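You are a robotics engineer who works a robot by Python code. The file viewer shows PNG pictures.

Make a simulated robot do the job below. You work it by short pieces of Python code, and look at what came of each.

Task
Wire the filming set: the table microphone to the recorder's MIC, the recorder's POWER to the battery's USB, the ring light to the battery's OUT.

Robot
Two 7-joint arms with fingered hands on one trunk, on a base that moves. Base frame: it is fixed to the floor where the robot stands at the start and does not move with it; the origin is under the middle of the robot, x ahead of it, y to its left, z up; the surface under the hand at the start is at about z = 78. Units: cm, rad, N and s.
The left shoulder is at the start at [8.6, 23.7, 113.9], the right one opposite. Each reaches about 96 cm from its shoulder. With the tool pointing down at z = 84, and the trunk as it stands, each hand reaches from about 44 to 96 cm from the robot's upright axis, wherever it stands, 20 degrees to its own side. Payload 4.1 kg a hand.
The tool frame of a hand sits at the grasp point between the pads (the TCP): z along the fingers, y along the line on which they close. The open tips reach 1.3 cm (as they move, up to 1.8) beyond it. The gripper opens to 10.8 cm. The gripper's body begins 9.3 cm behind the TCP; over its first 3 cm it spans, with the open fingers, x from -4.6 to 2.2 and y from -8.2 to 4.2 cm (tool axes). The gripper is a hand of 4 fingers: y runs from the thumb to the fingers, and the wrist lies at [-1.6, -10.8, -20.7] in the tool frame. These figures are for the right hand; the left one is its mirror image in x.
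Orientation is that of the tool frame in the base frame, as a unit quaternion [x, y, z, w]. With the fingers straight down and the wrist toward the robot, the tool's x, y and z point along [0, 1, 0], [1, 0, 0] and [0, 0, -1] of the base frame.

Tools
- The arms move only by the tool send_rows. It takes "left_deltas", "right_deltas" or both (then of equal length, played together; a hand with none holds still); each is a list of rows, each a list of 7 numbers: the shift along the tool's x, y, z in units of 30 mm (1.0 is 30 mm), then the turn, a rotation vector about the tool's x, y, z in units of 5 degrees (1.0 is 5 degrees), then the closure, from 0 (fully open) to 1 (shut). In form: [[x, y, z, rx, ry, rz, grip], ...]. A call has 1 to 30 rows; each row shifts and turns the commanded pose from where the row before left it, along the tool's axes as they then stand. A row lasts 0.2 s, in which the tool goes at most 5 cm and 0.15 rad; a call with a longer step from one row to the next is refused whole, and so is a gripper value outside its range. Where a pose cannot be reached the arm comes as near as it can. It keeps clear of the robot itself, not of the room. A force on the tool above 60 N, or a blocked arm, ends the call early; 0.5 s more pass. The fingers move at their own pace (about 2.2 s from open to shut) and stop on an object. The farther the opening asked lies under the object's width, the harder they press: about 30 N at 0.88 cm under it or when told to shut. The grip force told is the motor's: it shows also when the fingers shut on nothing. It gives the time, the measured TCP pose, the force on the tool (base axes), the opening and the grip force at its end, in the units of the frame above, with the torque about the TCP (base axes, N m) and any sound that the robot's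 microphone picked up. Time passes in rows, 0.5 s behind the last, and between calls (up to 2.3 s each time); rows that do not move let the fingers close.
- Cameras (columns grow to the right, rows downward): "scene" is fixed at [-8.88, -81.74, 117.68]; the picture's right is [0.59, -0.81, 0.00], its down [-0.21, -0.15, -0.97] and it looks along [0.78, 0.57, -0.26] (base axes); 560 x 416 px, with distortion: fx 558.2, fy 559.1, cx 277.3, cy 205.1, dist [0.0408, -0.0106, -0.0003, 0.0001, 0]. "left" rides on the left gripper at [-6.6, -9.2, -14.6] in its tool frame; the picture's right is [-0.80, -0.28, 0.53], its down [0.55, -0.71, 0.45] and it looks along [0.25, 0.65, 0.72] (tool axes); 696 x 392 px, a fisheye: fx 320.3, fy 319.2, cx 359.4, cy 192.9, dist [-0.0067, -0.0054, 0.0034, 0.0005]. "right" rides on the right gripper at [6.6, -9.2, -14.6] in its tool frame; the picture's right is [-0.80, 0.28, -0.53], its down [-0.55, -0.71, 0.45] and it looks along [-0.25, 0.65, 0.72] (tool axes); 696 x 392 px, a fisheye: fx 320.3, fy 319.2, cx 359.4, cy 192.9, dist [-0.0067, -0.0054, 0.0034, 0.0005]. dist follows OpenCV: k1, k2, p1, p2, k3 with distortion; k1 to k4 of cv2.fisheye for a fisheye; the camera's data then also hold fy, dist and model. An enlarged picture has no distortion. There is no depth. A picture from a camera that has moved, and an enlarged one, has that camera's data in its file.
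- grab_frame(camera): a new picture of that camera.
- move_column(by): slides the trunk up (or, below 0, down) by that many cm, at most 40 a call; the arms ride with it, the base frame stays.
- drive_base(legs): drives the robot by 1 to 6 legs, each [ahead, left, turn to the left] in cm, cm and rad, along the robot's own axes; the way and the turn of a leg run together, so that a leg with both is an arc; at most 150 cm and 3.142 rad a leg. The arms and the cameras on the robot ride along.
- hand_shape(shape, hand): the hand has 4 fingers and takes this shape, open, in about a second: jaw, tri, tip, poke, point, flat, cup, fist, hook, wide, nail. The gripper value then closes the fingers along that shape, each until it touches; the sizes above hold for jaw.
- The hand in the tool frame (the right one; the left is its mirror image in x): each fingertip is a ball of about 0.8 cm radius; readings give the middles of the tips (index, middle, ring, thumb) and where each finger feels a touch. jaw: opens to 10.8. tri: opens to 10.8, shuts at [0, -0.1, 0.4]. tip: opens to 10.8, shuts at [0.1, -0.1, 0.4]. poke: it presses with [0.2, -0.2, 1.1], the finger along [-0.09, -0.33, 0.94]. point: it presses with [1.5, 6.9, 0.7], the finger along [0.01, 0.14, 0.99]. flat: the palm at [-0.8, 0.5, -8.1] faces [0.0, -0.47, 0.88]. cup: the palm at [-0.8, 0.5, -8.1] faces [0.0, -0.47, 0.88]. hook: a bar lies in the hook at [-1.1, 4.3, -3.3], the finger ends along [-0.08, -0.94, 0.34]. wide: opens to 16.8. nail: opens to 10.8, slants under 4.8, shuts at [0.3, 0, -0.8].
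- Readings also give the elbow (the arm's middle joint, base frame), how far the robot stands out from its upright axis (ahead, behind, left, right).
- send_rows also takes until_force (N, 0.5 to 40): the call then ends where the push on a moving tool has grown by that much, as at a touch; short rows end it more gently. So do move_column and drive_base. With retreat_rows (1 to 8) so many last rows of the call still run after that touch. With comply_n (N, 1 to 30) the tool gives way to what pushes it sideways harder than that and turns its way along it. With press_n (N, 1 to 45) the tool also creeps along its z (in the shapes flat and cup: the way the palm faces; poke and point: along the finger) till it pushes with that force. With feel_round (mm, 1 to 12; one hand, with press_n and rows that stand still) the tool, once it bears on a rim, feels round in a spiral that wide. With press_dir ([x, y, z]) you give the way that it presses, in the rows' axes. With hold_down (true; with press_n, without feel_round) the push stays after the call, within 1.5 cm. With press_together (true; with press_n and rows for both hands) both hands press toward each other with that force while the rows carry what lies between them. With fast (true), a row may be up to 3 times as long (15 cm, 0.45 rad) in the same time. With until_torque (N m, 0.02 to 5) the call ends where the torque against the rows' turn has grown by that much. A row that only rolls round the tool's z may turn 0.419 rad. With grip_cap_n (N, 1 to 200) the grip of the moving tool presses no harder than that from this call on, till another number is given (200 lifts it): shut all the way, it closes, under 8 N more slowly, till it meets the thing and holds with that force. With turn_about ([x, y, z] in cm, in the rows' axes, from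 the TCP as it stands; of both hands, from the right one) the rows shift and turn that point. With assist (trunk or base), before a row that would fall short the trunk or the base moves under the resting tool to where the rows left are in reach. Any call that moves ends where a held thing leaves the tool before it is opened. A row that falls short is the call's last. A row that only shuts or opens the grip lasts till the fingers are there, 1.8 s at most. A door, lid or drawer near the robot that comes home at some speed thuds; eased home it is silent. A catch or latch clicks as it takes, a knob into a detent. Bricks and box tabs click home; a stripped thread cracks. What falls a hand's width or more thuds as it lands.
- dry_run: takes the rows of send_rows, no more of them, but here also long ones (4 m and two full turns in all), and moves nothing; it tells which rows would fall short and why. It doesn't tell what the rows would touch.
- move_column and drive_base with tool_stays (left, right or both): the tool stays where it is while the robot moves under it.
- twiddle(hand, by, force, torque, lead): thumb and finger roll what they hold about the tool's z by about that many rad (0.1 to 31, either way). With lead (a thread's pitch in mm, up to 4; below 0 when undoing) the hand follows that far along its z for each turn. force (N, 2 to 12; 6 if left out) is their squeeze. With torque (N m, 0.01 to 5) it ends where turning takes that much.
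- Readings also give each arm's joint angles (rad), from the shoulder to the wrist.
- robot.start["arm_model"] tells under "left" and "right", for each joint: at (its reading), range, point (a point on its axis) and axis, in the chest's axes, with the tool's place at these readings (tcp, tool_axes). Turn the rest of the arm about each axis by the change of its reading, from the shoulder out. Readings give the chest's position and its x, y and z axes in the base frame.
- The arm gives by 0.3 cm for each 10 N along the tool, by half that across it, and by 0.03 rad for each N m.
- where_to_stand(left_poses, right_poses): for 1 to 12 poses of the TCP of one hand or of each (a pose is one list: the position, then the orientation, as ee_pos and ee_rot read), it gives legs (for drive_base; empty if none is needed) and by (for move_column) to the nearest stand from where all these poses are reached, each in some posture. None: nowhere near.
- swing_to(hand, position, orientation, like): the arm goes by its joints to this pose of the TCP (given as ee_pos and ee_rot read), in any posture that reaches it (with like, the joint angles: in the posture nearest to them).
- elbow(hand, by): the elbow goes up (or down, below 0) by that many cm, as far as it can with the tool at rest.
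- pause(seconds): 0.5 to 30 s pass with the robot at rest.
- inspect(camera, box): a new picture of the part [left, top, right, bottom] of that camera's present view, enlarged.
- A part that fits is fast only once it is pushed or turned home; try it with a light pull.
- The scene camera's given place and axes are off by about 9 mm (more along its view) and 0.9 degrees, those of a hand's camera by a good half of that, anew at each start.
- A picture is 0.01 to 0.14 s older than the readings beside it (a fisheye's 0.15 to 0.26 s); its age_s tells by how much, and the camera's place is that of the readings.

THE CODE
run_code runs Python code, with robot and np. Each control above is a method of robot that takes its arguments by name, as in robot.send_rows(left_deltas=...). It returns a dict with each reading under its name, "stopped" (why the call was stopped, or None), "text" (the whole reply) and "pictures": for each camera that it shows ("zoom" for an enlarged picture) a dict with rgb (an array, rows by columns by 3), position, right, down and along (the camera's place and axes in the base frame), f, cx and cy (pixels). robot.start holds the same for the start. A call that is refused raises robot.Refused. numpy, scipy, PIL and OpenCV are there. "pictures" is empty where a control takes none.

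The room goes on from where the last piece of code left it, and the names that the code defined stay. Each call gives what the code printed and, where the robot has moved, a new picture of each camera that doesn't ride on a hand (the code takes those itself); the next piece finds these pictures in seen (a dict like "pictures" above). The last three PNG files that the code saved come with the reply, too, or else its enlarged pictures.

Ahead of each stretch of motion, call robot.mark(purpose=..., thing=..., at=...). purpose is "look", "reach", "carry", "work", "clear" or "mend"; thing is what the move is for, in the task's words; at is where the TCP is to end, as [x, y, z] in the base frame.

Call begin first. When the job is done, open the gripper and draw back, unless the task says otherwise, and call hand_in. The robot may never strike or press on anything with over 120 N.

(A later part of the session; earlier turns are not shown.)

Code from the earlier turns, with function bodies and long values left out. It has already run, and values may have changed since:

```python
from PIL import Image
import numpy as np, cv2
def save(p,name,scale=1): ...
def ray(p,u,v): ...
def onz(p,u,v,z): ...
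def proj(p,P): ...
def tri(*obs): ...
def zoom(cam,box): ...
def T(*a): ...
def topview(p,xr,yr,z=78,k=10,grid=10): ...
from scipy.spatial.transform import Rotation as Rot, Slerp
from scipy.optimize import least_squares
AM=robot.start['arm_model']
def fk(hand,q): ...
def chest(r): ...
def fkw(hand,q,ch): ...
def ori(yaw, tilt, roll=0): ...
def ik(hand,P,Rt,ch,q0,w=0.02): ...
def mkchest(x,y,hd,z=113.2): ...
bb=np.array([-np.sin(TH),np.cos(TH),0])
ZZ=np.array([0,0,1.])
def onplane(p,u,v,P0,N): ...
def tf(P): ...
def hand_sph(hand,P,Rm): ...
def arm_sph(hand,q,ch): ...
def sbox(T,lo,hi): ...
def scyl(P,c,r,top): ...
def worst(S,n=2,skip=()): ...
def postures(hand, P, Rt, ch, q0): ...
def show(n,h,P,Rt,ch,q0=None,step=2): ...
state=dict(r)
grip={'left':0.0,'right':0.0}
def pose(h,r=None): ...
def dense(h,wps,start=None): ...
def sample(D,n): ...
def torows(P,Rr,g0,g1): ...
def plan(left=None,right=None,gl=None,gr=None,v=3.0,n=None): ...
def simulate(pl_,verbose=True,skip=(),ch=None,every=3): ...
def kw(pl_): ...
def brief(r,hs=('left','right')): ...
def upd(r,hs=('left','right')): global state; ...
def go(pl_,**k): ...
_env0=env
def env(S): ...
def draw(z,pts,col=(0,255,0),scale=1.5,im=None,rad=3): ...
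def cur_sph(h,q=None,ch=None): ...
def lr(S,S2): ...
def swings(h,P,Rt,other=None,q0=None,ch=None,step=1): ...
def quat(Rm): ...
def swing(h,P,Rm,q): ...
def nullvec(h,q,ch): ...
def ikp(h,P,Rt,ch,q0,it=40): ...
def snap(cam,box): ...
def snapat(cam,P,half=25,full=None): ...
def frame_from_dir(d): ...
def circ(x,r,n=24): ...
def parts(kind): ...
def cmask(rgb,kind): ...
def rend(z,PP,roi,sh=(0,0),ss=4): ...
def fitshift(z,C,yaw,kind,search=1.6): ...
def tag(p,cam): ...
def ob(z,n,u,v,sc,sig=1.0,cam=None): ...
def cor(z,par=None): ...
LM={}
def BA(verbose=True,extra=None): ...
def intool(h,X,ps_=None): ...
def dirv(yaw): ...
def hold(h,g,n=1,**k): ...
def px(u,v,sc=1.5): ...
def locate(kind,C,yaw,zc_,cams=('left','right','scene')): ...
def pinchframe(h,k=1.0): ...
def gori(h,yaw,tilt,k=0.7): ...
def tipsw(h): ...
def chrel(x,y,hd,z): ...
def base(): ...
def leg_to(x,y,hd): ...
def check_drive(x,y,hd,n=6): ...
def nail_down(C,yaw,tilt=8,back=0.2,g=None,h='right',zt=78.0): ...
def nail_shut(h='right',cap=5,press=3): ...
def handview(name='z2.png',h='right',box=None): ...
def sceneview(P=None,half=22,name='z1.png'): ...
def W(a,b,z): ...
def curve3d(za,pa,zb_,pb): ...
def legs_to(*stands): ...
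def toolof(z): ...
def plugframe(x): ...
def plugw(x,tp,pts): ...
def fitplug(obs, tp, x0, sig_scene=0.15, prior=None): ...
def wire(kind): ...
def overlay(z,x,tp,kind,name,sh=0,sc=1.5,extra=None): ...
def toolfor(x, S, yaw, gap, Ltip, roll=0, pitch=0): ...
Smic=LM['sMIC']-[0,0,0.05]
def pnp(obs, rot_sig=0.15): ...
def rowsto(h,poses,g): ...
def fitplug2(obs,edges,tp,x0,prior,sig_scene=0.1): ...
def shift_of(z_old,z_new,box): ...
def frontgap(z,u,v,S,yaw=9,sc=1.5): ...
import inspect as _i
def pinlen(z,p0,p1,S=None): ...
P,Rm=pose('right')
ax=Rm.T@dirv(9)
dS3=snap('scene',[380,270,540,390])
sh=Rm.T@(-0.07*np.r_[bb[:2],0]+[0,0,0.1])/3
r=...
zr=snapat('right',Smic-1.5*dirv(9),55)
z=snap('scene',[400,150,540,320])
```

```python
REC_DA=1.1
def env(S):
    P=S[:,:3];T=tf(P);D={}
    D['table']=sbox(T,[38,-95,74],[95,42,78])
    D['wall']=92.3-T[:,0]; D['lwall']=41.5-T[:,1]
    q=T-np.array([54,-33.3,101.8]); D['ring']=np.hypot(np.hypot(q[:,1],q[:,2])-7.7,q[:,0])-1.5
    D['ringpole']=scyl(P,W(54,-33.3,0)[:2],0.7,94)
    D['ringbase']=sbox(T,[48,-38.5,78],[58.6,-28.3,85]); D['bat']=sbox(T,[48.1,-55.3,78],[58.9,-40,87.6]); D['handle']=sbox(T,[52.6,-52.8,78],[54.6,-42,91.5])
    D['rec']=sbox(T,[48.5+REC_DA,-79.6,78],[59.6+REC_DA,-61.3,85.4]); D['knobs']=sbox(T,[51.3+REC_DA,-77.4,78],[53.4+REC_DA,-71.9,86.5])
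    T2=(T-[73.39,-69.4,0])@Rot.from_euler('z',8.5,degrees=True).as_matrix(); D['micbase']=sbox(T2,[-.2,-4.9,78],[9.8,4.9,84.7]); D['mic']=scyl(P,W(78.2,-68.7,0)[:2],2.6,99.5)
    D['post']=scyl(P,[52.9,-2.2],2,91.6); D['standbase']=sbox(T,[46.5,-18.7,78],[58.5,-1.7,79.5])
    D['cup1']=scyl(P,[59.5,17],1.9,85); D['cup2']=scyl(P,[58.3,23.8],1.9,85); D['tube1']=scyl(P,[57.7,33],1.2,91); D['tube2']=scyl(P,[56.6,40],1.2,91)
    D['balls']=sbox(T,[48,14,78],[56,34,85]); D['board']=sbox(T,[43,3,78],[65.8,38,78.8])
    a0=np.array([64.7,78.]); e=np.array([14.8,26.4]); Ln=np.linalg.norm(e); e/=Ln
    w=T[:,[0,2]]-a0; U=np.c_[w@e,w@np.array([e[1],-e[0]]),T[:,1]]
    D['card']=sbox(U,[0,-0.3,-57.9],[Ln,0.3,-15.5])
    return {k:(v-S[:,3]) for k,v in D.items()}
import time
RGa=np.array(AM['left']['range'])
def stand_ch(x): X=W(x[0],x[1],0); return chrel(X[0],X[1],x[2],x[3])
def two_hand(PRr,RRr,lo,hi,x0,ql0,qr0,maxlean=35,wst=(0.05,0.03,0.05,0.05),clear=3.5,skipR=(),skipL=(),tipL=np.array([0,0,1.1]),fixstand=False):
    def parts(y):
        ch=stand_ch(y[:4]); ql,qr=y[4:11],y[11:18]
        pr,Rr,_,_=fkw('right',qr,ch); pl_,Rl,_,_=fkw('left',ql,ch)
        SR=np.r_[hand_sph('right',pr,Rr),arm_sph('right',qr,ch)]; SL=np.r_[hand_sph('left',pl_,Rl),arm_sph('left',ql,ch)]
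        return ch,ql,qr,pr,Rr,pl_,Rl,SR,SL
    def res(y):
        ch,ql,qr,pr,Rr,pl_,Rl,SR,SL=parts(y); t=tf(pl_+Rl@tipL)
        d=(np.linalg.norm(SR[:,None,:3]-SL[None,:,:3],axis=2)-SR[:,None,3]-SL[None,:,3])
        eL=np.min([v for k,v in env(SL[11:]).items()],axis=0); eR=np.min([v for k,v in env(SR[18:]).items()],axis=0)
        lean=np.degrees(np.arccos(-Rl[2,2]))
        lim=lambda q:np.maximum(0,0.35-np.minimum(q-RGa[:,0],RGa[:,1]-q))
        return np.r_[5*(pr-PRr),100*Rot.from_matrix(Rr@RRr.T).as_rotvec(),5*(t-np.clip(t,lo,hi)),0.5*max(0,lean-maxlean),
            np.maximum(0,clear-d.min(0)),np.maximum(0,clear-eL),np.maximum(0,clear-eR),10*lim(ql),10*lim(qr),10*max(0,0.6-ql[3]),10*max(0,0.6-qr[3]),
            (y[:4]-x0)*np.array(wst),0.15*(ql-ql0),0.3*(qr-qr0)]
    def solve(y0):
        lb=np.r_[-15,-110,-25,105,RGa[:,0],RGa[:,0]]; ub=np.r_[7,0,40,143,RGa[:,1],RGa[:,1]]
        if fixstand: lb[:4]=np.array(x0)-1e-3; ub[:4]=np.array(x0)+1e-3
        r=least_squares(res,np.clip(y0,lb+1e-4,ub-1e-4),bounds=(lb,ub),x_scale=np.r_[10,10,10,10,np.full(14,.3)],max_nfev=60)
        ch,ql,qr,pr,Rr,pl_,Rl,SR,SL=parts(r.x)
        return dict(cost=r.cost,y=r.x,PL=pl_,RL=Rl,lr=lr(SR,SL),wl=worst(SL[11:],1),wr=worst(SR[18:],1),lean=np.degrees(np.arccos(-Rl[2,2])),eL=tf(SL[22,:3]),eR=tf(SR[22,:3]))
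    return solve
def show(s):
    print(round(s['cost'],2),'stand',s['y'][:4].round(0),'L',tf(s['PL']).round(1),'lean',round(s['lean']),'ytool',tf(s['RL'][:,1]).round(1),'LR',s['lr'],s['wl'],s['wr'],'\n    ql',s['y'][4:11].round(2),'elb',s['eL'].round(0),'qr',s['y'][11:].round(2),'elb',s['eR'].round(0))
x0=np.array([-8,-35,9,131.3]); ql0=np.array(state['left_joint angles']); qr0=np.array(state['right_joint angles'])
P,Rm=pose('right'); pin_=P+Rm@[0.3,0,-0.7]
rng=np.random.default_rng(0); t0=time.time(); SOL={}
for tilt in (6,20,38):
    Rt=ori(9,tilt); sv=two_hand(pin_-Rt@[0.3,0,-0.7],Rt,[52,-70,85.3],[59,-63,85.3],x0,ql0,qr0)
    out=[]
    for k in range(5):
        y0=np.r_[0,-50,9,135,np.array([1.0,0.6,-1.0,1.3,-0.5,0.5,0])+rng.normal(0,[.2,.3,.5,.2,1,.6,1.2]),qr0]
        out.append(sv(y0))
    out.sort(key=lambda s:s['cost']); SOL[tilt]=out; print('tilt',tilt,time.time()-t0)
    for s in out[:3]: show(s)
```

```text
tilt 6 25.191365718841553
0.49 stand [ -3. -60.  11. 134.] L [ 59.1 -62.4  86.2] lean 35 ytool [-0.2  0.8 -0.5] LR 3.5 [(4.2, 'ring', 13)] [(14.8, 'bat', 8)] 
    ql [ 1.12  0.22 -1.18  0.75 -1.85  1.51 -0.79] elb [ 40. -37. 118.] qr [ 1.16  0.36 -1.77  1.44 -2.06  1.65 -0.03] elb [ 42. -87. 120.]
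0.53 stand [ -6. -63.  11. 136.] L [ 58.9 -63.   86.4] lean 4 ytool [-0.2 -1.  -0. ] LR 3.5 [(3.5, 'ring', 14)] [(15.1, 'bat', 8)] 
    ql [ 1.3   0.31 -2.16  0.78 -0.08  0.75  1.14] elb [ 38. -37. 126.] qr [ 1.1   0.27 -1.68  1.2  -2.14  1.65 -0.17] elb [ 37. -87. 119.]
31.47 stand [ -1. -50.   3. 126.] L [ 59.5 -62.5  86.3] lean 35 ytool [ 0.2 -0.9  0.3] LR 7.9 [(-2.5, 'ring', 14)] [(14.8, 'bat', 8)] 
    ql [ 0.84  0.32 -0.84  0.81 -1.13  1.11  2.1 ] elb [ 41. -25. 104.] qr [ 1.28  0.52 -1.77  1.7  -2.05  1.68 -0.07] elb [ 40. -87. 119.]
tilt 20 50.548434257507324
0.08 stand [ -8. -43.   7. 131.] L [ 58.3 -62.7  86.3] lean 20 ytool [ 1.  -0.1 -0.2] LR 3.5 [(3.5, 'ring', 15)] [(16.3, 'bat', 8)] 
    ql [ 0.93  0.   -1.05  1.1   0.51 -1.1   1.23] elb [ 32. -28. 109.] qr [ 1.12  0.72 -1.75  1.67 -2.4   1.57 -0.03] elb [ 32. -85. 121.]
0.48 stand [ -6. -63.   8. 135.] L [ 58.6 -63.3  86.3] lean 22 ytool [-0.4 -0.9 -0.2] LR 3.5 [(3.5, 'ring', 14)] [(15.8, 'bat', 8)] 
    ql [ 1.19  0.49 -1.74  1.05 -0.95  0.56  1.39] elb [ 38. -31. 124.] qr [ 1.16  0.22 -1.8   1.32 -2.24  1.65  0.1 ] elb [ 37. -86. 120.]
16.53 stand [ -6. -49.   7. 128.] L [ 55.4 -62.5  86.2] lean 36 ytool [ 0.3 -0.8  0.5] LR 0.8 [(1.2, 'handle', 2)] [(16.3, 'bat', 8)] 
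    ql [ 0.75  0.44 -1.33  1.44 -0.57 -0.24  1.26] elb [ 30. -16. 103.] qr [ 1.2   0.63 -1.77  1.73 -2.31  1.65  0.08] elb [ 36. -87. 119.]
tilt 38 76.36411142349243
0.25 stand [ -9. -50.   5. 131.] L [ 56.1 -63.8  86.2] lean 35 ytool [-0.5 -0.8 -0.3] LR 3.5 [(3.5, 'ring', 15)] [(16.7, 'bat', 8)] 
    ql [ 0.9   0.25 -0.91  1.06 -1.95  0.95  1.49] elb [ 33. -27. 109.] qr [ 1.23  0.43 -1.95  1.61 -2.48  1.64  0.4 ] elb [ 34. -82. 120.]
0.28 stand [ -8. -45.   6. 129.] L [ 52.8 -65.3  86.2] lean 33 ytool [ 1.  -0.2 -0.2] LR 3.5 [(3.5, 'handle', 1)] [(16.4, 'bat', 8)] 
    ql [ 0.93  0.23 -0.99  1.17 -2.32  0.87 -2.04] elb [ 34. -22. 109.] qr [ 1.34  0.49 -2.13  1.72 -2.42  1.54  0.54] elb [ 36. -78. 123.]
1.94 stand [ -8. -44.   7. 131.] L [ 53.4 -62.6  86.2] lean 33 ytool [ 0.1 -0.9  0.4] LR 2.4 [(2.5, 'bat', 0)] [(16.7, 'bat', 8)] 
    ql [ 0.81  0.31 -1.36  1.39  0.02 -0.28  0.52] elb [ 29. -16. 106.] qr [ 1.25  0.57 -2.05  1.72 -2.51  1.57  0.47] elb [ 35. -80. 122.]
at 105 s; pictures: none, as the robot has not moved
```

```python
y20=SOL[20][0]['y']; SOL2={}
for tilt in (18,25,32):
    Rt=ori(9,tilt); sv=two_hand(pin_-Rt@[0.3,0,-0.7],Rt,[54,-70,85.3],[58,-65,85.3],x0,ql0,qr0,clear=4.5,maxlean=25,tipL=np.array([-.2,-.2,1.1]))
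    s_=sv(y20); SOL2[tilt]=s_; print('tilt',tilt); show(s_)
# microphone case: right hand at the mic socket, left on the mic's dome or base
Sm=np.array(LM['micout']); SOLM={}
for tilt,roll in ((16,0),(16,10),(30,0)):
    Rt=ori(17.5,tilt,roll); Pm=Sm-2.0*dirv(17.5)-Rt@[0.3,0,-0.7]
    print('mic',tilt,roll,worst(hand_sph('right',Pm,Rt),4))
    for lo,hi in (([78.2,-68.7,99.5],[78.2,-68.7,99.5]),):
        sv=two_hand(Pm,Rt,lo,hi,np.array([0,-50,9,135]),y20[4:11],qr0,clear=3.5,maxlean=45,tipL=np.array([-.2,-.2,1.1]))
        out=[sv(np.r_[5,-55,9,138,y20[4:11]+rng.normal(0,[.2,.2,.3,.2,.7,.5,.8])*(k>0),qr0]) for k in range(3)]
        out.sort(key=lambda s:s['cost']); SOLM[(tilt,roll)]=out; show(out[0]); show(out[1])
```

```text
tilt 18
0.1 stand [ -7. -43.   7. 131.] L [ 58.4 -64.9  86.3] lean 15 ytool [ 0.9 -0.4 -0.2] LR 4.5 [(4.5, 'ring', 14)] [(16.2, 'bat', 8)] 
    ql [ 1.12 -0.05 -1.19  0.91  0.82 -1.05  0.85] elb [ 34. -32. 114.] qr [ 1.17  0.71 -1.79  1.67 -2.34  1.55 -0.03] elb [ 33. -84. 121.]
tilt 25
0.1 stand [ -8. -43.   7. 131.] L [ 56.4 -64.7  86.2] lean 22 ytool [ 0.9 -0.2 -0.3] LR 4.5 [(4.5, 'ring', 14)] [(16.6, 'bat', 8)] 
    ql [ 1.   -0.05 -1.04  0.99  0.67 -1.13  1.05] elb [ 32. -31. 111.] qr [ 1.15  0.7  -1.81  1.69 -2.45  1.57  0.08] elb [ 32. -84. 121.]
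tilt 32
0.1 stand [-10. -42.   7. 129.] L [ 54.8 -64.6  86.2] lean 24 ytool [ 0.9 -0.3 -0.2] LR 4.5 [(4.5, 'ring', 15)] [(17.0, 'bat', 8)] 
    ql [ 0.92 -0.05 -0.9   1.08  0.58 -1.12  1.  ] elb [ 28. -29. 107.] qr [ 1.18  0.71 -1.84  1.72 -2.51  1.58  0.19] elb [ 31. -83. 120.]
mic 16 0 [(0.4, 'card', 16), (1.2, 'micbase', 0), (2.5, 'table', 0), (4.1, 'mic', 0)]
0.03 stand [  2. -49.  10. 134.] L [ 78.4 -68.1 100.5] lean 22 ytool [ 1.  -0.   0.1] LR 5.0 [(3.6, 'ring', 12)] [(11.5, 'handle', 8)] 
    ql [ 1.1  -0.02 -0.98  0.96  0.43 -0.94  1.27] elb [ 43. -34. 117.] qr [ 1.18  0.46 -1.74  0.98 -2.24  1.28 -0.51] elb [ 46. -79. 122.]
0.03 stand [  2. -49.  10. 134.] L [ 78.4 -68.2 100.5] lean 19 ytool [ 1.  -0.1  0. ] LR 5.8 [(4.7, 'card', 1)] [(11.5, 'handle', 8)] 
    ql [ 1.18 -0.01 -1.07  0.93  0.55 -0.94  1.28] elb [ 44. -35. 119.] qr [ 1.18  0.46 -1.74  0.98 -2.24  1.28 -0.51] elb [ 46. -79. 122.]
mic 16 10 [(1.2, 'micbase', 0), (2.0, 'table', 0), (2.6, 'card', 17), (2.7, 'mic', 16)]
0.03 stand [  2. -50.  10. 134.] L [ 78.4 -68.2 100.5] lean 17 ytool [ 1.   0.1 -0.1] LR 3.5 [(5.2, 'card', 1)] [(11.4, 'mic', 8)] 
    ql [ 1.21 -0.05 -1.04  0.86  0.55 -1.1   1.4 ] elb [ 44. -38. 120.] qr [ 1.16  0.53 -1.68  1.02 -2.17  1.16 -0.55] elb [ 46. -83. 122.]
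0.03 stand [  2. -50.  10. 134.] L [ 78.4 -68.2 100.5] lean 17 ytool [ 1.   0.1 -0.1] LR 3.5 [(5.5, 'card', 1)] [(11.4, 'mic', 8)] 
    ql [ 1.21 -0.05 -1.06  0.87  0.52 -1.11  1.44] elb [ 44. -38. 120.] qr [ 1.16  0.53 -1.68  1.02 -2.17  1.16 -0.55] elb [ 46. -83. 122.]
mic 30 0 [(1.4, 'micbase', 0), (1.8, 'rec', 12), (2.4, 'table', 9), (3.3, 'card', 16)]
0.03 stand [  1. -49.  10. 134.] L [ 78.4 -68.1 100.5] lean 22 ytool [ 1.  -0.   0.1] LR 7.0 [(4.0, 'ring', 12)] [(10.0, 'handle', 8)] 
    ql [ 1.11 -0.01 -0.99  0.95  0.43 -0.91  1.27] elb [ 43. -35. 117.] qr [ 1.16  0.46 -1.77  1.09 -2.47  1.26 -0.19] elb [ 45. -80. 121.]
0.03 stand [  1. -49.  10. 134.] L [ 78.3 -68.  100.4] lean 26 ytool [1.  0.2 0. ] LR 6.4 [(4.0, 'ring', 12)] [(10.0, 'handle', 8)] 
    ql [ 1.06 -0.04 -0.94  0.97  0.26 -1.    1.5 ] elb [ 41. -35. 116.] qr [ 1.16  0.46 -1.77  1.1  -2.47  1.26 -0.19] elb [ 45. -80. 121.]
at 105 s; pictures: none, as the robot has not moved
```

```python
def simpath(h,wps,ch,q0,SO=None,n=20,every=2,start=None,skip=(),verbose=True):
    p0,R0_,_,_=fkw(h,q0,ch); Pp,Rr=sample(dense(h,wps,start=(p0,R0_) if start is None else start),n); q=q0.copy(); mn=(99,);ml=99
    for i in range(n+1):
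        q,e=ik(h,Pp[i],Rr[i].as_matrix(),ch,q,w=0.2); S=np.r_[hand_sph(h,Pp[i],Rr[i].as_matrix()),arm_sph(h,q,ch)]
        w_=worst(S,2,skip); l=lr(S,SO) if SO is not None else 99; ml=min(ml,l); mn=min(mn,w_[0])
        if verbose and (i%every==0 or i==n): print(i,tf(Pp[i]).round(0),'e%.1f'%e,'elb',tf(S[22,:3]).round(0),w_,'LR',l,q.round(2))
    return q,mn,ml
s_=SOL2[18]; chN=stand_ch([-7,-43,8,131.3])
Rt=ori(9,18); PR_=pin_-Rt@[0.3,0,-0.7]; qrN,e=ik('right',PR_,Rt,chN,qr0,w=0.2); SRn=cur_sph('right',qrN,chN); print(qrN,e)
RLh=s_['RL']; print(tf(RLh.T)); PLh=W(58.2,-65,85.3)-RLh@[-.2,-.2,1.1]
print(tf(fkw('left',ql0,chN)[0]), tf(fkw('left',ql0,chN)[1].T))
simpath('left',[(W(60,-52,118),Rot.from_rotvec(0.7*Rot.from_matrix(RLh@fkw('left',ql0,chN)[1].T).as_rotvec()).as_matrix()@fkw('left',ql0,chN)[1]),(PLh+W(2,0,10),RLh),(PLh,RLh)],chN,ql0,SRn,skip=('rec',))
```

```text
[ 1.15  0.72 -1.8   1.67 -2.34  1.55 -0.01] 0.0014190828189186184
[[ 0.41  0.9  -0.13]
 [ 0.87 -0.43 -0.23]
 [-0.27 -0.01 -0.96]]
[ 62.16 -20.87 136.23] [[-0.3   0.95  0.13]
 [ 0.29 -0.04  0.96]
 [ 0.91  0.32 -0.26]]
0 [ 62. -21. 136.] e0.0 elb [ 27. -11. 104.] [(17.1, 'ring', 17), (18.5, 'post', 22)] LR 32.4 [ 0.64  0.33 -0.34  2.06 -0.78 -1.06  0.67]
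2 [ 62. -25. 135.] e0.0 elb [ 29. -14. 105.] [(17.1, 'ring', 24), (17.7, 'post', 22)] LR 30.7 [ 0.71  0.27 -0.4   2.1  -0.64 -1.26  0.54]
4 [ 61. -33. 132.] e0.0 elb [ 31. -20. 107.] [(14.7, 'ring', 22), (18.5, 'post', 22)] LR 26.7 [ 0.81  0.14 -0.45  2.08 -0.48 -1.53  0.43]
6 [ 61. -40. 128.] e0.0 elb [ 32. -26. 109.] [(13.3, 'ring', 22), (19.6, 'ringpole', 22)] LR 21.6 [ 0.88  0.01 -0.45  1.99 -0.35 -1.7   0.4 ]
8 [ 60. -47. 123.] e0.0 elb [ 31. -30. 110.] [(13.7, 'ring', 22), (19.6, 'ringpole', 22)] LR 17.7 [ 0.92 -0.11 -0.44  1.84 -0.24 -1.78  0.41]
10 [ 60. -52. 118.] e0.0 elb [ 30. -33. 110.] [(13.7, 'ring', 24), (20.6, 'ringpole', 22)] LR 15.1 [ 0.94 -0.2  -0.41  1.66 -0.12 -1.78  0.44]
12 [ 60. -58. 111.] e0.0 elb [ 30. -36. 111.] [(12.8, 'ring', 24), (17.3, 'card', 7)] LR 13.4 [ 0.97 -0.27 -0.38  1.42  0.01 -1.71  0.45]
14 [ 61. -62. 105.] e0.0 elb [ 30. -38. 113.] [(11.7, 'ring', 24), (13.1, 'card', 7)] LR 10.9 [ 1.03 -0.31 -0.34  1.13  0.13 -1.58  0.45]
16 [ 61. -65.  97.] e0.0 elb [ 30. -39. 114.] [(9.7, 'mic', 1), (10.0, 'card', 7)] LR 8.7 [ 1.08 -0.34 -0.35  0.83  0.22 -1.38  0.43]
18 [ 60. -65.  90.] e0.0 elb [ 28. -39. 112.] [(7.9, 'card', 7), (8.2, 'bat', 9)] LR 5.1 [ 1.01 -0.36 -0.4   0.71  0.2  -1.21  0.43]
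20 [ 59. -65.  86.] e0.0 elb [ 28. -39. 111.] [(6.4, 'bat', 6), (7.2, 'card', 7)] LR 3.0 [ 0.97 -0.37 -0.43  0.67  0.19 -1.14  0.43]
at 105 s; pictures: none, as the robot has not moved
```

```python
P,Rm=pose('right'); pin_=P+Rm@[0.3,0,-0.75]-0.35*dirv(9)+0.1*bb+[0,0,-0.1]
Rt=ori(9,18); PR_=pin_-Rt@[0.3,0,-0.75]
robot.mark(purpose='mend',thing='recorder slides: make room for the left hand to hold it',at=[float(x) for x in PR_])
pl=plan(right=[(PR_,Rt)],gr=0.8,n=6); pl['right']['rows']=[[0,0,0,0,0,0,0.8]]+pl['right']['rows']
go(pl)
r=robot.drive_base(legs=legs_to((-7,-43,8)),tool_stays='right'); upd(r)
zr=snapat('right',Smic-1.5*dirv(9),55); save(zr,'b.png',1.5)
print(tf(pose('right')[0]), [tf(t) for t in tipsw('right')], tf(pin_))
```

```text
t 107.8 stopped None base [-2.45, -36.01, 0.154] chest z 131.34 out [71.7, 28.9, 39.6, 54.6]
right pos [55.43, -61.98, 80.16] rot [0.984, 0.078, 0.159, -0.01] F [-0.7, 0.2, -0.9] T [0.0, 0.0, -0.01] w 2.25 gf 0.1 
   tips [0.17, 1.88, -0.8] [0.04, -1.93, -0.89] elb [43.27, -74.95, 124.39] q [1.138, 0.899, -1.834, 1.71, -2.396, 1.436, -0.059]
  >> right joints allow a turn about the tool's z of: [6.283, -0.873]
  >> stops so far: 2
  err right [0.28 0.4  0.07] [-0.24 -0.38  0.02]
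t 110.3 stopped None base [0.17, -43.42, 0.146] chest z 131.28 out [71.6, 28.9, 39.7, 49.0]
left pos [65.25, -10.32, 135.68] rot [0.45, 0.656, 0.541, 0.271] F [0.2, 1.0, 1.2] T [-0.01, -0.01, 0.01] w 3.2 gf 0.1 
   tips [-0.01, 2.28, 0.4] [0.07, -2.33, 0.34] elb [28.37, -6.57, 103.86] q [0.637, 0.326, -0.337, 2.061, -0.777, -1.065, 0.67]
right pos [55.53, -62.11, 80.31] rot [0.984, 0.081, 0.156, -0.012] F [1.1, 1.0, -0.5] T [0.04, 0.02, 0.0] w 2.25 gf 0.0 
   tips [0.17, 1.88, -0.8] [0.04, -1.93, -0.89] elb [47.06, -77.54, 121.79] q [1.147, 0.733, -1.792, 1.705, -2.356, 1.567, 0.005]
  >> stops so far: 2
[ 45.13 -70.03  80.31] [array([ 45.06, -71.91,  81.13]), array([ 42.74, -69.58,  84.87]), array([ 40.64, -69.28,  85.22]), array([ 44.88, -68.1 ,  81.17])] [ 44.77 -70.24  80.9 ]
at 110 s; pictures: scene, b.png
```

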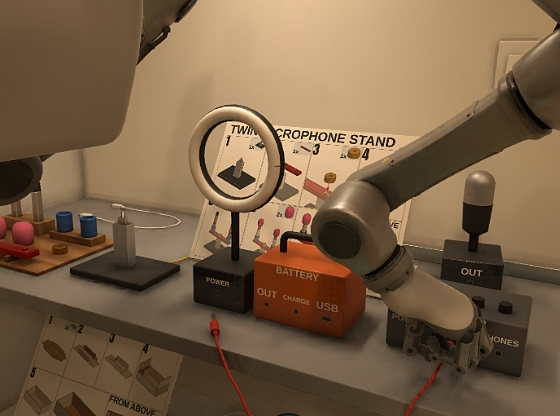

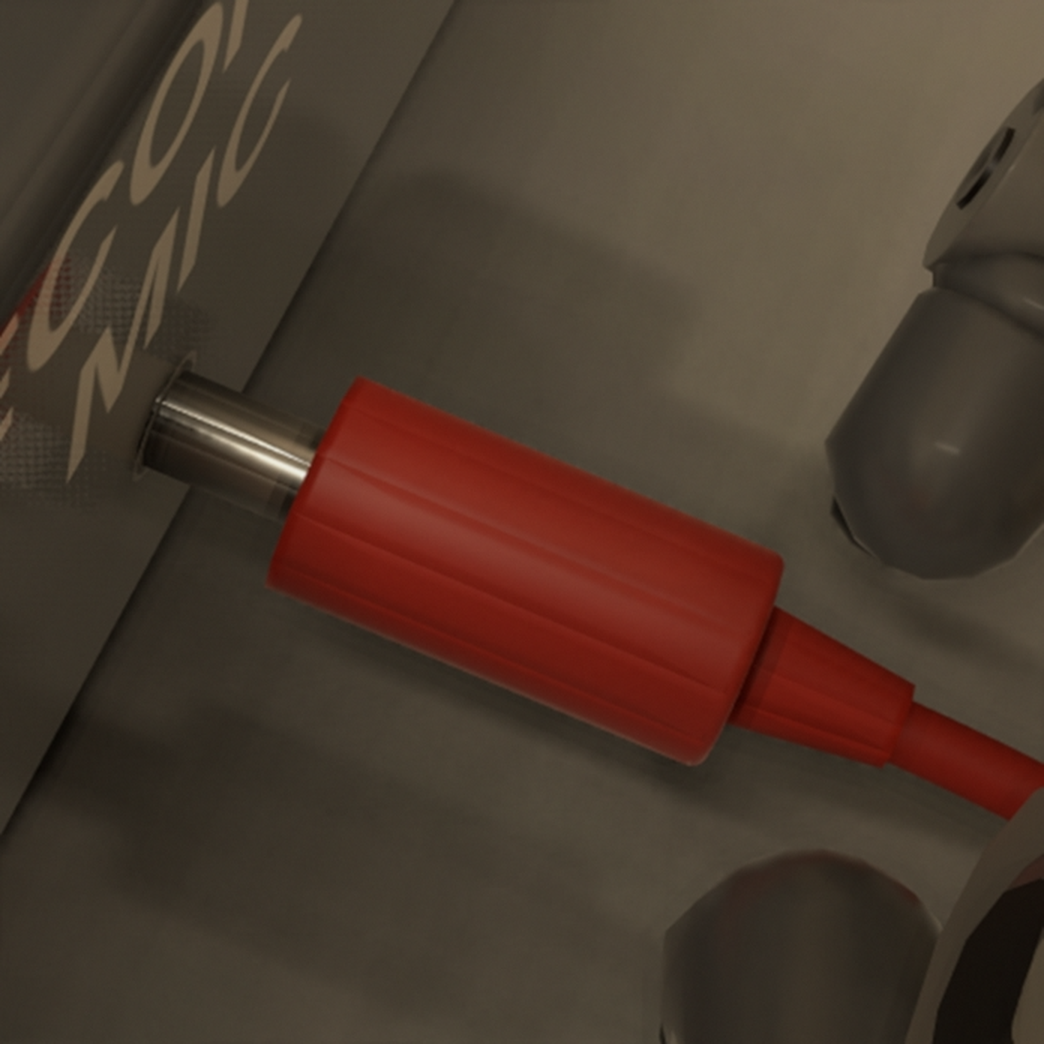

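```python
zr8=zr
print(frontgap(zr,165,415,Smic),frontgap(zr,315,480,Smic),frontgap(zr,738,663,Smic))
ch=chest(state); ql0=np.array(state['left_joint angles']); R0_=pose('left')[1]
RLh=Rot.from_rotvec(np.radians(6)*np.array([0,0,1.])).as_matrix()@s_['RL']
PLh=W(58.3,-65,85.3)-RLh@[-.2,-.2,1.1]
wp=[(W(60.5,-50,119),Rot.from_rotvec(0.68*Rot.from_matrix(RLh@R0_.T).as_rotvec()).as_matrix()@R0_),(PLh+W(1.5,0,8),RLh)]
simpath('left',wp+[(PLh,RLh)],ch,ql0,cur_sph('right'),skip=('rec',),every=4)
pl=plan(left=wp,gl=0.0,v=3.6); print(len(pl['left']['rows']))
d=robot.dry_run(**kw(pl)); print(d['text'][:600])
```

```text
(-1.06, -0.07) (-0.07, -0.09) (2.76, -0.14)
0 [ 62. -20. 136.] e0.0 elb [ 27. -11. 104.] [(16.8, 'ring', 17), (18.4, 'post', 22)] LR 32.2 [ 0.64  0.33 -0.34  2.06 -0.78 -1.06  0.67]
4 [ 61. -32. 131.] e0.0 elb [ 31. -20. 107.] [(14.4, 'ring', 22), (18.4, 'post', 22)] LR 26.0 [ 0.82  0.12 -0.43  2.07 -0.5  -1.54  0.43]
8 [ 61. -46. 123.] e0.0 elb [ 31. -30. 110.] [(13.7, 'ring', 22), (19.6, 'ringpole', 22)] LR 16.9 [ 0.93 -0.13 -0.42  1.81 -0.27 -1.79  0.44]
12 [ 60. -57. 111.] e0.0 elb [ 29. -36. 111.] [(12.9, 'ring', 24), (17.0, 'card', 0)] LR 12.6 [ 0.96 -0.29 -0.37  1.42 -0.07 -1.72  0.51]
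16 [ 60. -64.  97.] e0.0 elb [ 29. -39. 113.] [(10.0, 'card', 7), (10.1, 'mic', 1)] LR 8.0 [ 1.03 -0.37 -0.34  0.89  0.12 -1.41  0.53]
20 [ 59. -65.  86.] e0.0 elb [ 27. -39. 111.] [(6.1, 'bat', 6), (6.9, 'card', 7)] LR 2.4 [ 0.95 -0.39 -0.42  0.68  0.11 -1.15  0.55]
20
every row is in reach
left fingertips at the last pose, as now bent (base frame): [[71.7, -55.0, 93.3], [70.7, -53.1, 99.1], [70.8, -51.3, 99.9], [67.4, -54.1, 94.5]]
at 110 s; pictures: scene
```

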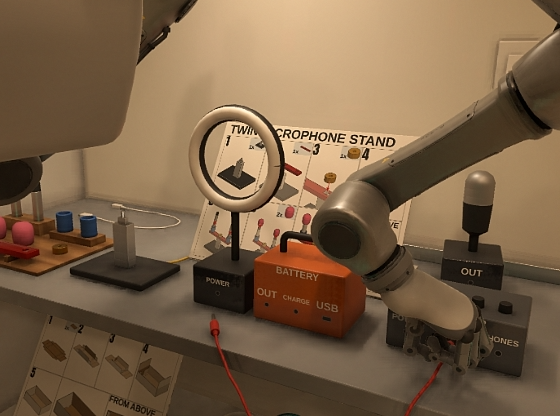

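```python
RLh=s_['RL']; PLh=W(58.5,-65,85.3)-RLh@[-.2,-.2,1.1]
robot.mark(purpose='reach',thing='recorder (hold it down)',at=[float(x) for x in PLh])
upd(robot.hand_shape(shape='poke',hand='left'),('left',)); grip['left']=0.
wp=[(W(60.5,-50,119),Rot.from_rotvec(0.68*Rot.from_matrix(RLh@R0_.T).as_rotvec()).as_matrix()@R0_),(PLh+W(1.5,0,8),RLh)]
go(plan(left=wp,gl=0.0,v=3.6))
print(worst(cur_sph('left'),3),lr(cur_sph('left'),cur_sph('right')))
g=robot.grab_frame(camera='left')['pictures']['left']; g['cam']='left'
Image.fromarray(draw(cor(g),[W(58.5,-65,85.3),W(49.7,-61.4,85.3),W(60.7,-61.4,85.3),W(60.7,-79.5,85.3),W(49.7,-79.5,85.3)])).save('a.png')
```

```text
t 111.9 stopped None base [0.17, -43.41, 0.146] chest z 131.28 out [71.2, 28.9, 39.7, 49.0]
left pos [65.26, -10.36, 135.66] rot [0.45, 0.656, 0.541, 0.271] F [-0.4, 1.2, 0.2] T [0.04, 0.01, 0.05] w 0.05 gf 0.1 
   tips [-0.16, 0.65, 0.49] [-0.75, -0.11, -4.26] elb [28.37, -6.57, 103.86] q [0.637, 0.326, -0.337, 2.061, -0.777, -1.065, 0.67]
  >> stops so far: 2
t 117.0 stopped None base [0.17, -43.41, 0.146] chest z 131.56 out [75.4, 28.9, 31.5, 49.1]
left pos [69.95, -54.46, 94.32] rot [0.794, 0.593, -0.122, -0.054] F [0.0, -0.2, 0.7] T [0.0, 0.01, -0.03] w 0.05 gf 0.2 
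   tips [-0.33, 0.11, 0.31] [-0.54, -0.33, -4.35] elb [40.35, -24.81, 117.32] q [1.204, -0.031, -1.094, 0.997, 0.846, -1.176, 0.824]
  >> left joints allow a turn about the tool's z of: [0.698, -0.698]
  >> stops so far: 2
  err left [-0.    0.16  0.03] [-0.23 -0.11 -0.2 ]
[(6.7, 'ring', 24), (9.3, 'card', 7), (9.5, 'rec', 0)] 8.0
at 117 s; pictures: scene, a.png
```

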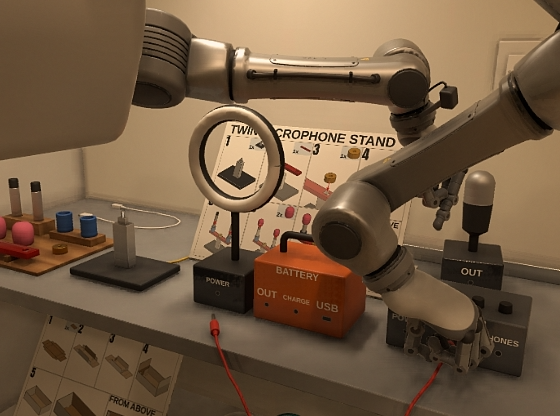

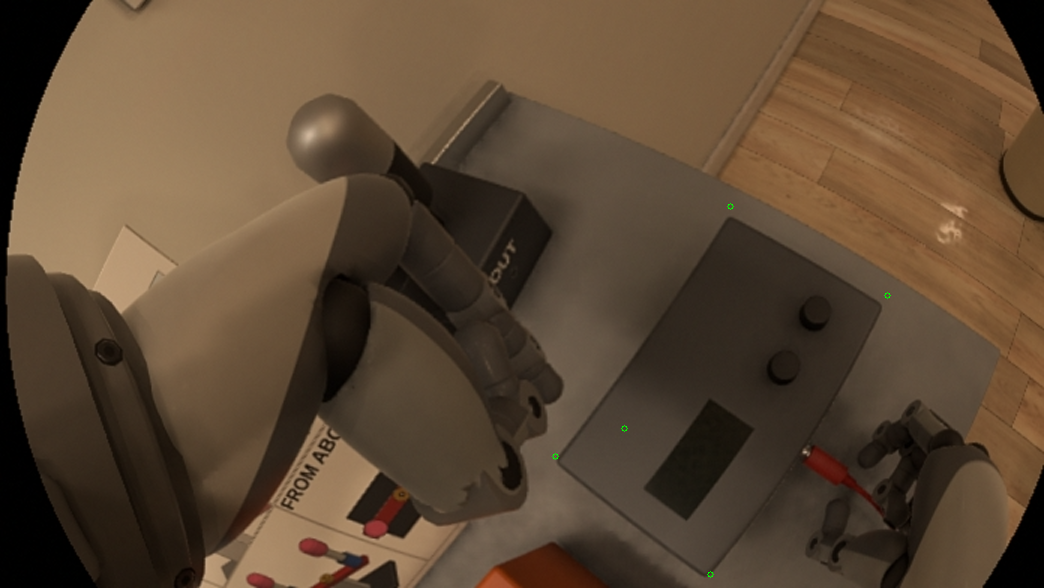

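```python
ch=chest(state); q_,mn,ml=simpath('left',[(PLh,RLh)],ch,np.array(state['left_joint angles']),cur_sph('right'),skip=('rec',),n=6,every=3)
assert mn[0]>3 and ml>2.5
go(plan(left=[(PLh+W(0,0,1.5),RLh),(PLh+W(0,0,-0.6),RLh)],gl=0.0,n=12),until_force=4)
dn=[float(x) for x in pose('left')[1].T@[0,0,-1.]]
robot.mark(purpose='work',thing='recorder (hold it down)',at=[float(x) for x in pose('left')[0]])
r=robot.send_rows(left_deltas=[[0,0,0,0,0,0,0.]]*5,press_n=18,press_dir=dn,hold_down=True); upd(r,('left',))
print(tf(pose('left')[0]),worst(cur_sph('left'),3),lr(cur_sph('left'),cur_sph('right')))
zr=snapat('right',Smic-0.5*dirv(9),55); save(zr,'b.png',1.5)
```

```text
0 [ 60. -65.  95.] e0.0 elb [ 36. -31. 118.] [(6.7, 'ring', 24), (9.3, 'card', 7)] LR 8.0 [ 1.2  -0.03 -1.09  1.    0.85 -1.18  0.82]
3 [ 60. -65.  90.] e0.0 elb [ 35. -32. 116.] [(5.4, 'ring', 25), (8.0, 'card', 7)] LR 6.7 [ 1.16 -0.07 -1.14  0.91  0.82 -1.09  0.81]
6 [ 59. -65.  86.] e0.0 elb [ 33. -33. 115.] [(5.0, 'ring', 25), (6.4, 'bat', 6)] LR 4.8 [ 1.12 -0.12 -1.17  0.81  0.81 -1.02  0.79]
t 121.3 stopped stopped in row 12 (left hand): the force on the tool changed by as much as was asked; the commanded pose now lies on the row's line, as far along as the tool got base [0.17, -43.41, 0.146] chest z 131.21 out [73.9, 28.9, 31.6, 49.1]
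left pos [68.56, -54.86, 86.54] rot [0.792, 0.595, -0.122, -0.059] F [-0.8, 0.3, 0.7] T [-0.03, 0.01, 0.01] w 0.05 gf 0.0 
   tips [-0.34, 0.01, 0.34] [-0.54, -0.33, -4.35] elb [39.82, -25.57, 117.41] q [1.23, -0.044, -1.401, 0.904, 0.997, -0.944, 0.929]
  >> left_touch: [[-0.49, 0.32, 1.23], -, -, -]
  >> left joints allow a turn about the tool's z of: [0.524, 0.0]
  >> stops so far: 2
  >> stopped in row 12 (left hand): the force on the tool changed by as much as was asked; the commanded pose now lies on the row's line, as far along as the tool got
  err left [ 0.09 -0.01  0.85] [0.27 0.24 0.05]
t 122.7 stopped None base [0.17, -43.41, 0.146] chest z 131.21 out [74.1, 28.9, 31.7, 49.1]
left pos [68.66, -54.9, 86.15] rot [0.792, 0.595, -0.123, -0.055] F [2.5, -0.9, 13.1] T [-0.06, 0.09, 0.03] w 0.05 gf 0.0 
   tips [-0.37, -0.63, 0.03] [-0.54, -0.33, -4.35] elb [41.63, -26.46, 121.91] q [1.393, -0.033, -1.74, 0.906, 1.29, -0.745, 1.04]
  >> left_mean force: [2.43, -1.28, 8.7]
  >> left_touch: [[-0.8, -0.43, 0.84], -, -, -]
  >> left hand out of reach, approached as far as the arm can: row 3 (row 3: the arm would meet the robot's body; short by 0.0 cm and 0.0 rad)
  >> right_mean force: [0.01, 0.25, -0.03]
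  >> left joints allow a turn about the tool's z of: [0.349, 0.0]
  >> stops so far: 2
[ 59.23 -64.96  86.15] [(1.2, 'rec', 0), (5.7, 'ring', 25), (6.6, 'bat', 6)] 5.0
at 123 s; pictures: scene, b.png
```

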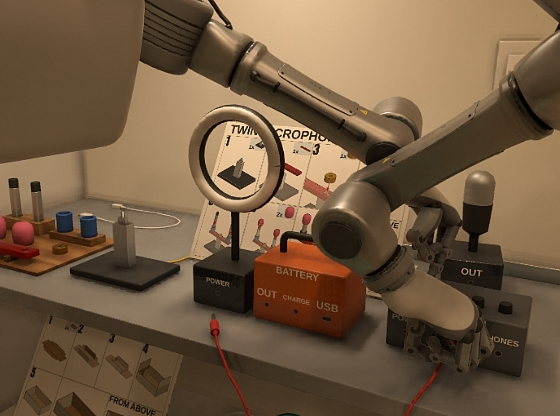

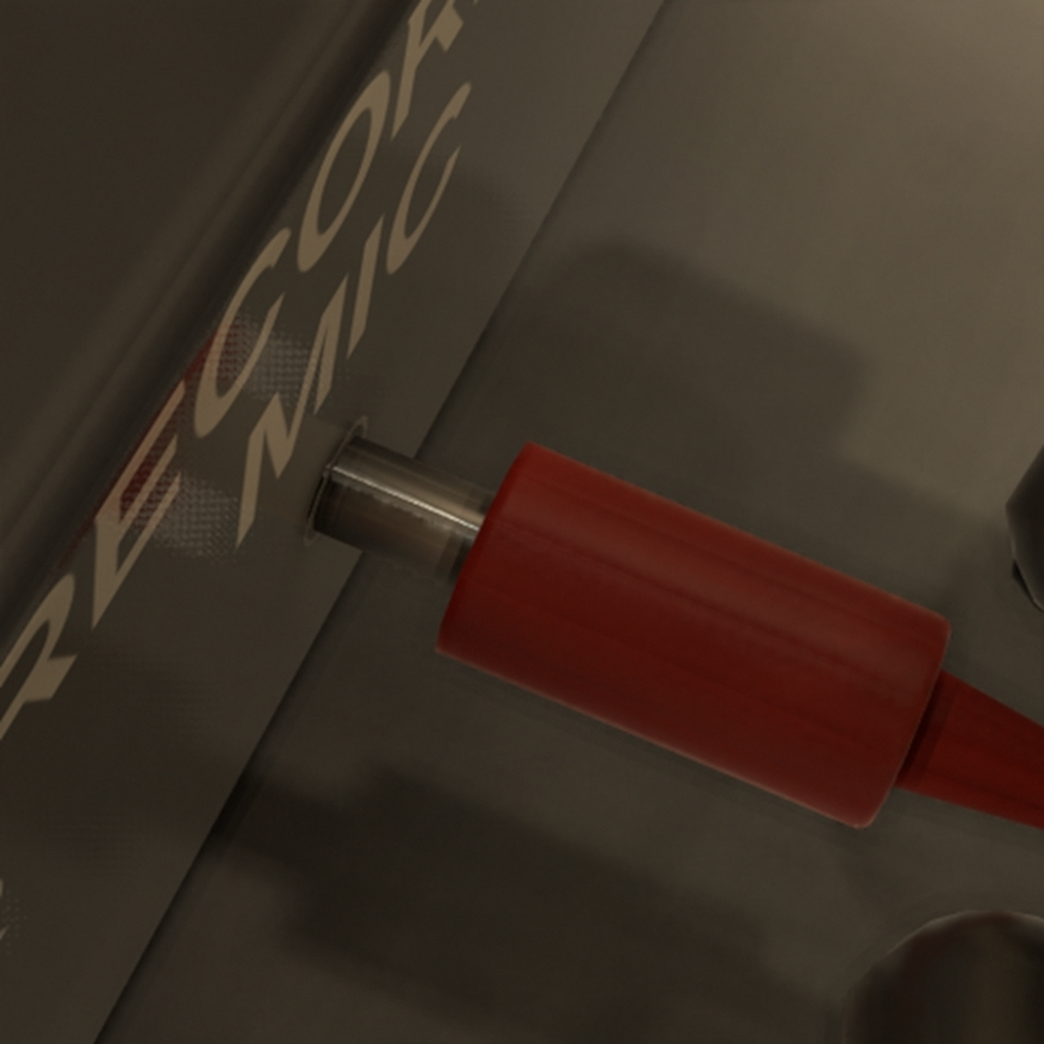

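```python
P,Rm=pose('right'); ax=Rm.T@dirv(9)
robot.mark(purpose='work',thing='red plug in the recorder MIC',at=[float(x) for x in P+1.0*dirv(9)])
dS3=snap('scene',[380,270,540,390])
sh=Rm.T@(-0.25*bb)/3
r=robot.send_rows(right_deltas=[[*map(float,sh),0,0,0,0.9],[0,0,0,0,0,0,1.0]],grip_cap_n=8); grip['right']=1.; upd(r)
r=robot.send_rows(right_deltas=[[0,0,0,0,0,0,1.0]]*10,press_n=20,press_dir=[float(x) for x in ax],comply_n=1.5); upd(r)
print(tf(np.array(r['right_mean force'])),tf(np.array(r['right_contact_force'])))
zr=snapat('right',Smic-0.5*dirv(9),55); save(zr,'b.png',1.5)
print(tf(pose('right')[0]), [tf(t) for t in tipsw('right')])
print(shift_of(dS3,snap('scene',[380,270,540,390]),(440,235,490,320)))
```

```text
t 124.6 stopped None base [0.17, -43.41, 0.146] chest z 131.25 out [74.2, 28.9, 31.8, 49.3]
left pos [68.79, -55.08, 86.04] rot [0.792, 0.595, -0.124, -0.056] F [3.8, -1.8, 16.7] T [-0.07, 0.17, 0.05] w 0.05 gf 0.1 
   tips [-0.38, -0.89, -0.02] [-0.64, -0.44, -4.44] elb [41.53, -26.7, 121.71] q [1.388, -0.04, -1.737, 0.892, 1.293, -0.744, 1.028]
right pos [55.53, -62.47, 80.36] rot [0.984, 0.081, 0.157, -0.012] F [-0.2, 1.6, 0.1] T [0.0, 0.03, -0.01] w 0.15 gf 7.9 
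   tips [0.26, 0.68, -0.74] [0.25, -1.03, -0.86] elb [46.72, -77.86, 121.45] q [1.147, 0.738, -1.792, 1.709, -2.356, 1.567, 0.005]
  >> left_touch: [[-0.73, -0.65, 0.86], -, -, -]
  >> right_touch: [[0.35, 0.18, -0.73], -, -, [0.24, -0.38, -0.67]]
  >> right joints allow a turn about the tool's z of: [0.0, -1.047]
  >> stops so far: 2
t 125.8 stopped None base [0.16, -43.41, 0.146] chest z 131.33 out [74.1, 28.9, 31.8, 51.3]
left pos [68.64, -54.89, 86.12] rot [0.792, 0.595, -0.124, -0.056] F [3.8, -0.4, 18.2] T [-0.1, 0.14, 0.02] w 0.05 gf 0.1 
   tips [-0.53, -0.8, -0.03] [-0.66, -0.39, -4.43] elb [41.36, -26.9, 121.75] q [1.386, -0.044, -1.737, 0.883, 1.299, -0.742, 1.021]
right pos [55.55, -62.45, 80.34] rot [0.984, 0.079, 0.156, -0.011] F [-7.4, -0.7, 0.4] T [0.02, -0.06, -0.01] w 0.21 gf 8.1 
   tips [0.26, 0.68, -0.74] [0.25, -1.03, -0.86] elb [44.31, -80.71, 117.91] q [0.99, 0.773, -1.564, 1.717, -2.482, 1.679, -0.138]
  >> left_touch: [[-0.66, -0.69, 0.93], -, -, -]
  >> right_touch: [[0.28, 0.17, -0.72], -, -, [0.16, -0.39, -0.74]]
  >> right hand out of reach, approached as far as the arm can: row 1 (row 1: the arm would meet the robot's body; short by 0.0 cm and 0.0 rad)
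  >> right joints allow a turn about the tool's z of: [0.0, -1.047]
  >> stops so far: 2
Traceback (most recent call last):
  File "code100", line 7, in <module>
    print(tf(np.array(r['right_mean force'])),tf(np.array(r['right_contact_force'])))
                      ~^^^^^^^^^^^^^^^^^^^^
KeyError: 'right_mean force'
at 126 s; pictures: scene, 315_zoom.png
```

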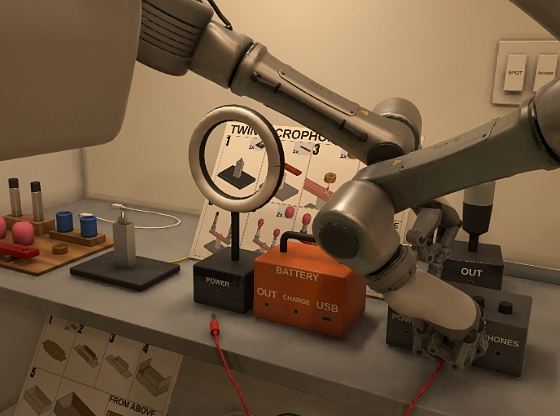

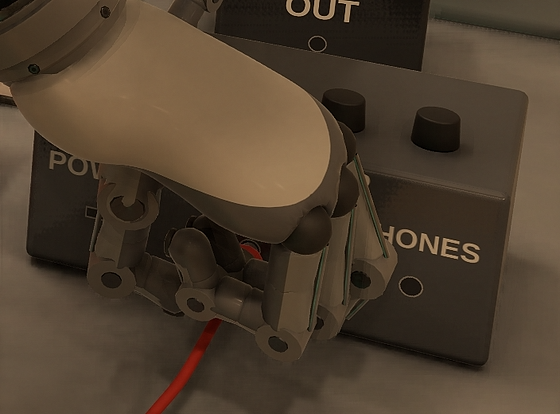

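```python
zr=snapat('right',Smic-0.5*dirv(9),55); save(zr,'b.png',1.5)
SLs,SRs=cur_sph('left'),cur_sph('right')
d=np.linalg.norm(SLs[:,None,:3]-SRs[None,:,:3],axis=2)-SLs[:,None,3]-SRs[None,:,3]
for k in np.argsort(d.ravel())[:6]:
    i,j=np.unravel_index(k,d.shape); print(i,j,d[i,j].round(1),tf(SLs[i,:3]),tf(SRs[j,:3]))
P,Rm=pose('right'); pin_=P+Rm@[0.25,-0.1,-0.72]
for tilt in (22,26,30):
    Rt=Rot.from_rotvec(-np.radians(tilt-18)*np.cross(ZZ,dirv(9))).as_matrix()@Rm; Pt=pin_-Rt@[0.25,-0.1,-0.72]
    pl=plan(right=[(Pt,Rt),(Pt+1.8*dirv(9),Rt)],n=6); print(tilt,np.degrees(np.arccos(-Rt[2,2])),robot.dry_run(**kw(pl))['text'][:200])
```

```text
15 17 4.8 [ 55.73 -58.66 108.69] [ 46.53 -59.83  98.13]
16 17 4.9 [ 52.18 -66.87 103.5 ] [ 46.53 -59.83  98.13]
16 16 5.0 [ 52.18 -66.87 103.5 ] [ 46.66 -61.13  96.49]
14 17 5.1 [ 57.57 -60.19 103.76] [ 46.53 -59.83  98.13]
11 16 5.2 [ 56.86 -62.67  97.37] [ 46.66 -61.13  96.49]
17 17 5.4 [ 51.3  -66.64 105.39] [ 46.53 -59.83  98.13]
22 22.003958142181872 every row is in reach
right fingertips at the last pose, as now bent (base frame): [[57.8, -62.7, 81.1], [54.5, -62.2, 85.8], [52.6, -62.4, 85.7], [57.4, -61.1, 81.2]]
26 26.00390796745665 every row is in reach
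right fingertips at the last pose, as now bent (base frame): [[57.8, -62.7, 81.1], [54.2, -62.3, 85.5], [52.3, -62.4, 85.4], [57.4, -61.1, 81.2]]
30 30.003870373923846 every row is in reach
right fingertips at the last pose, as now bent (base frame): [[57.8, -62.7, 81.1], [53.9, -62.3, 85.3], [52.0, -62.5, 85.0], [57.4, -61.1, 81.2]]
at 126 s; pictures: scene, b.png
```

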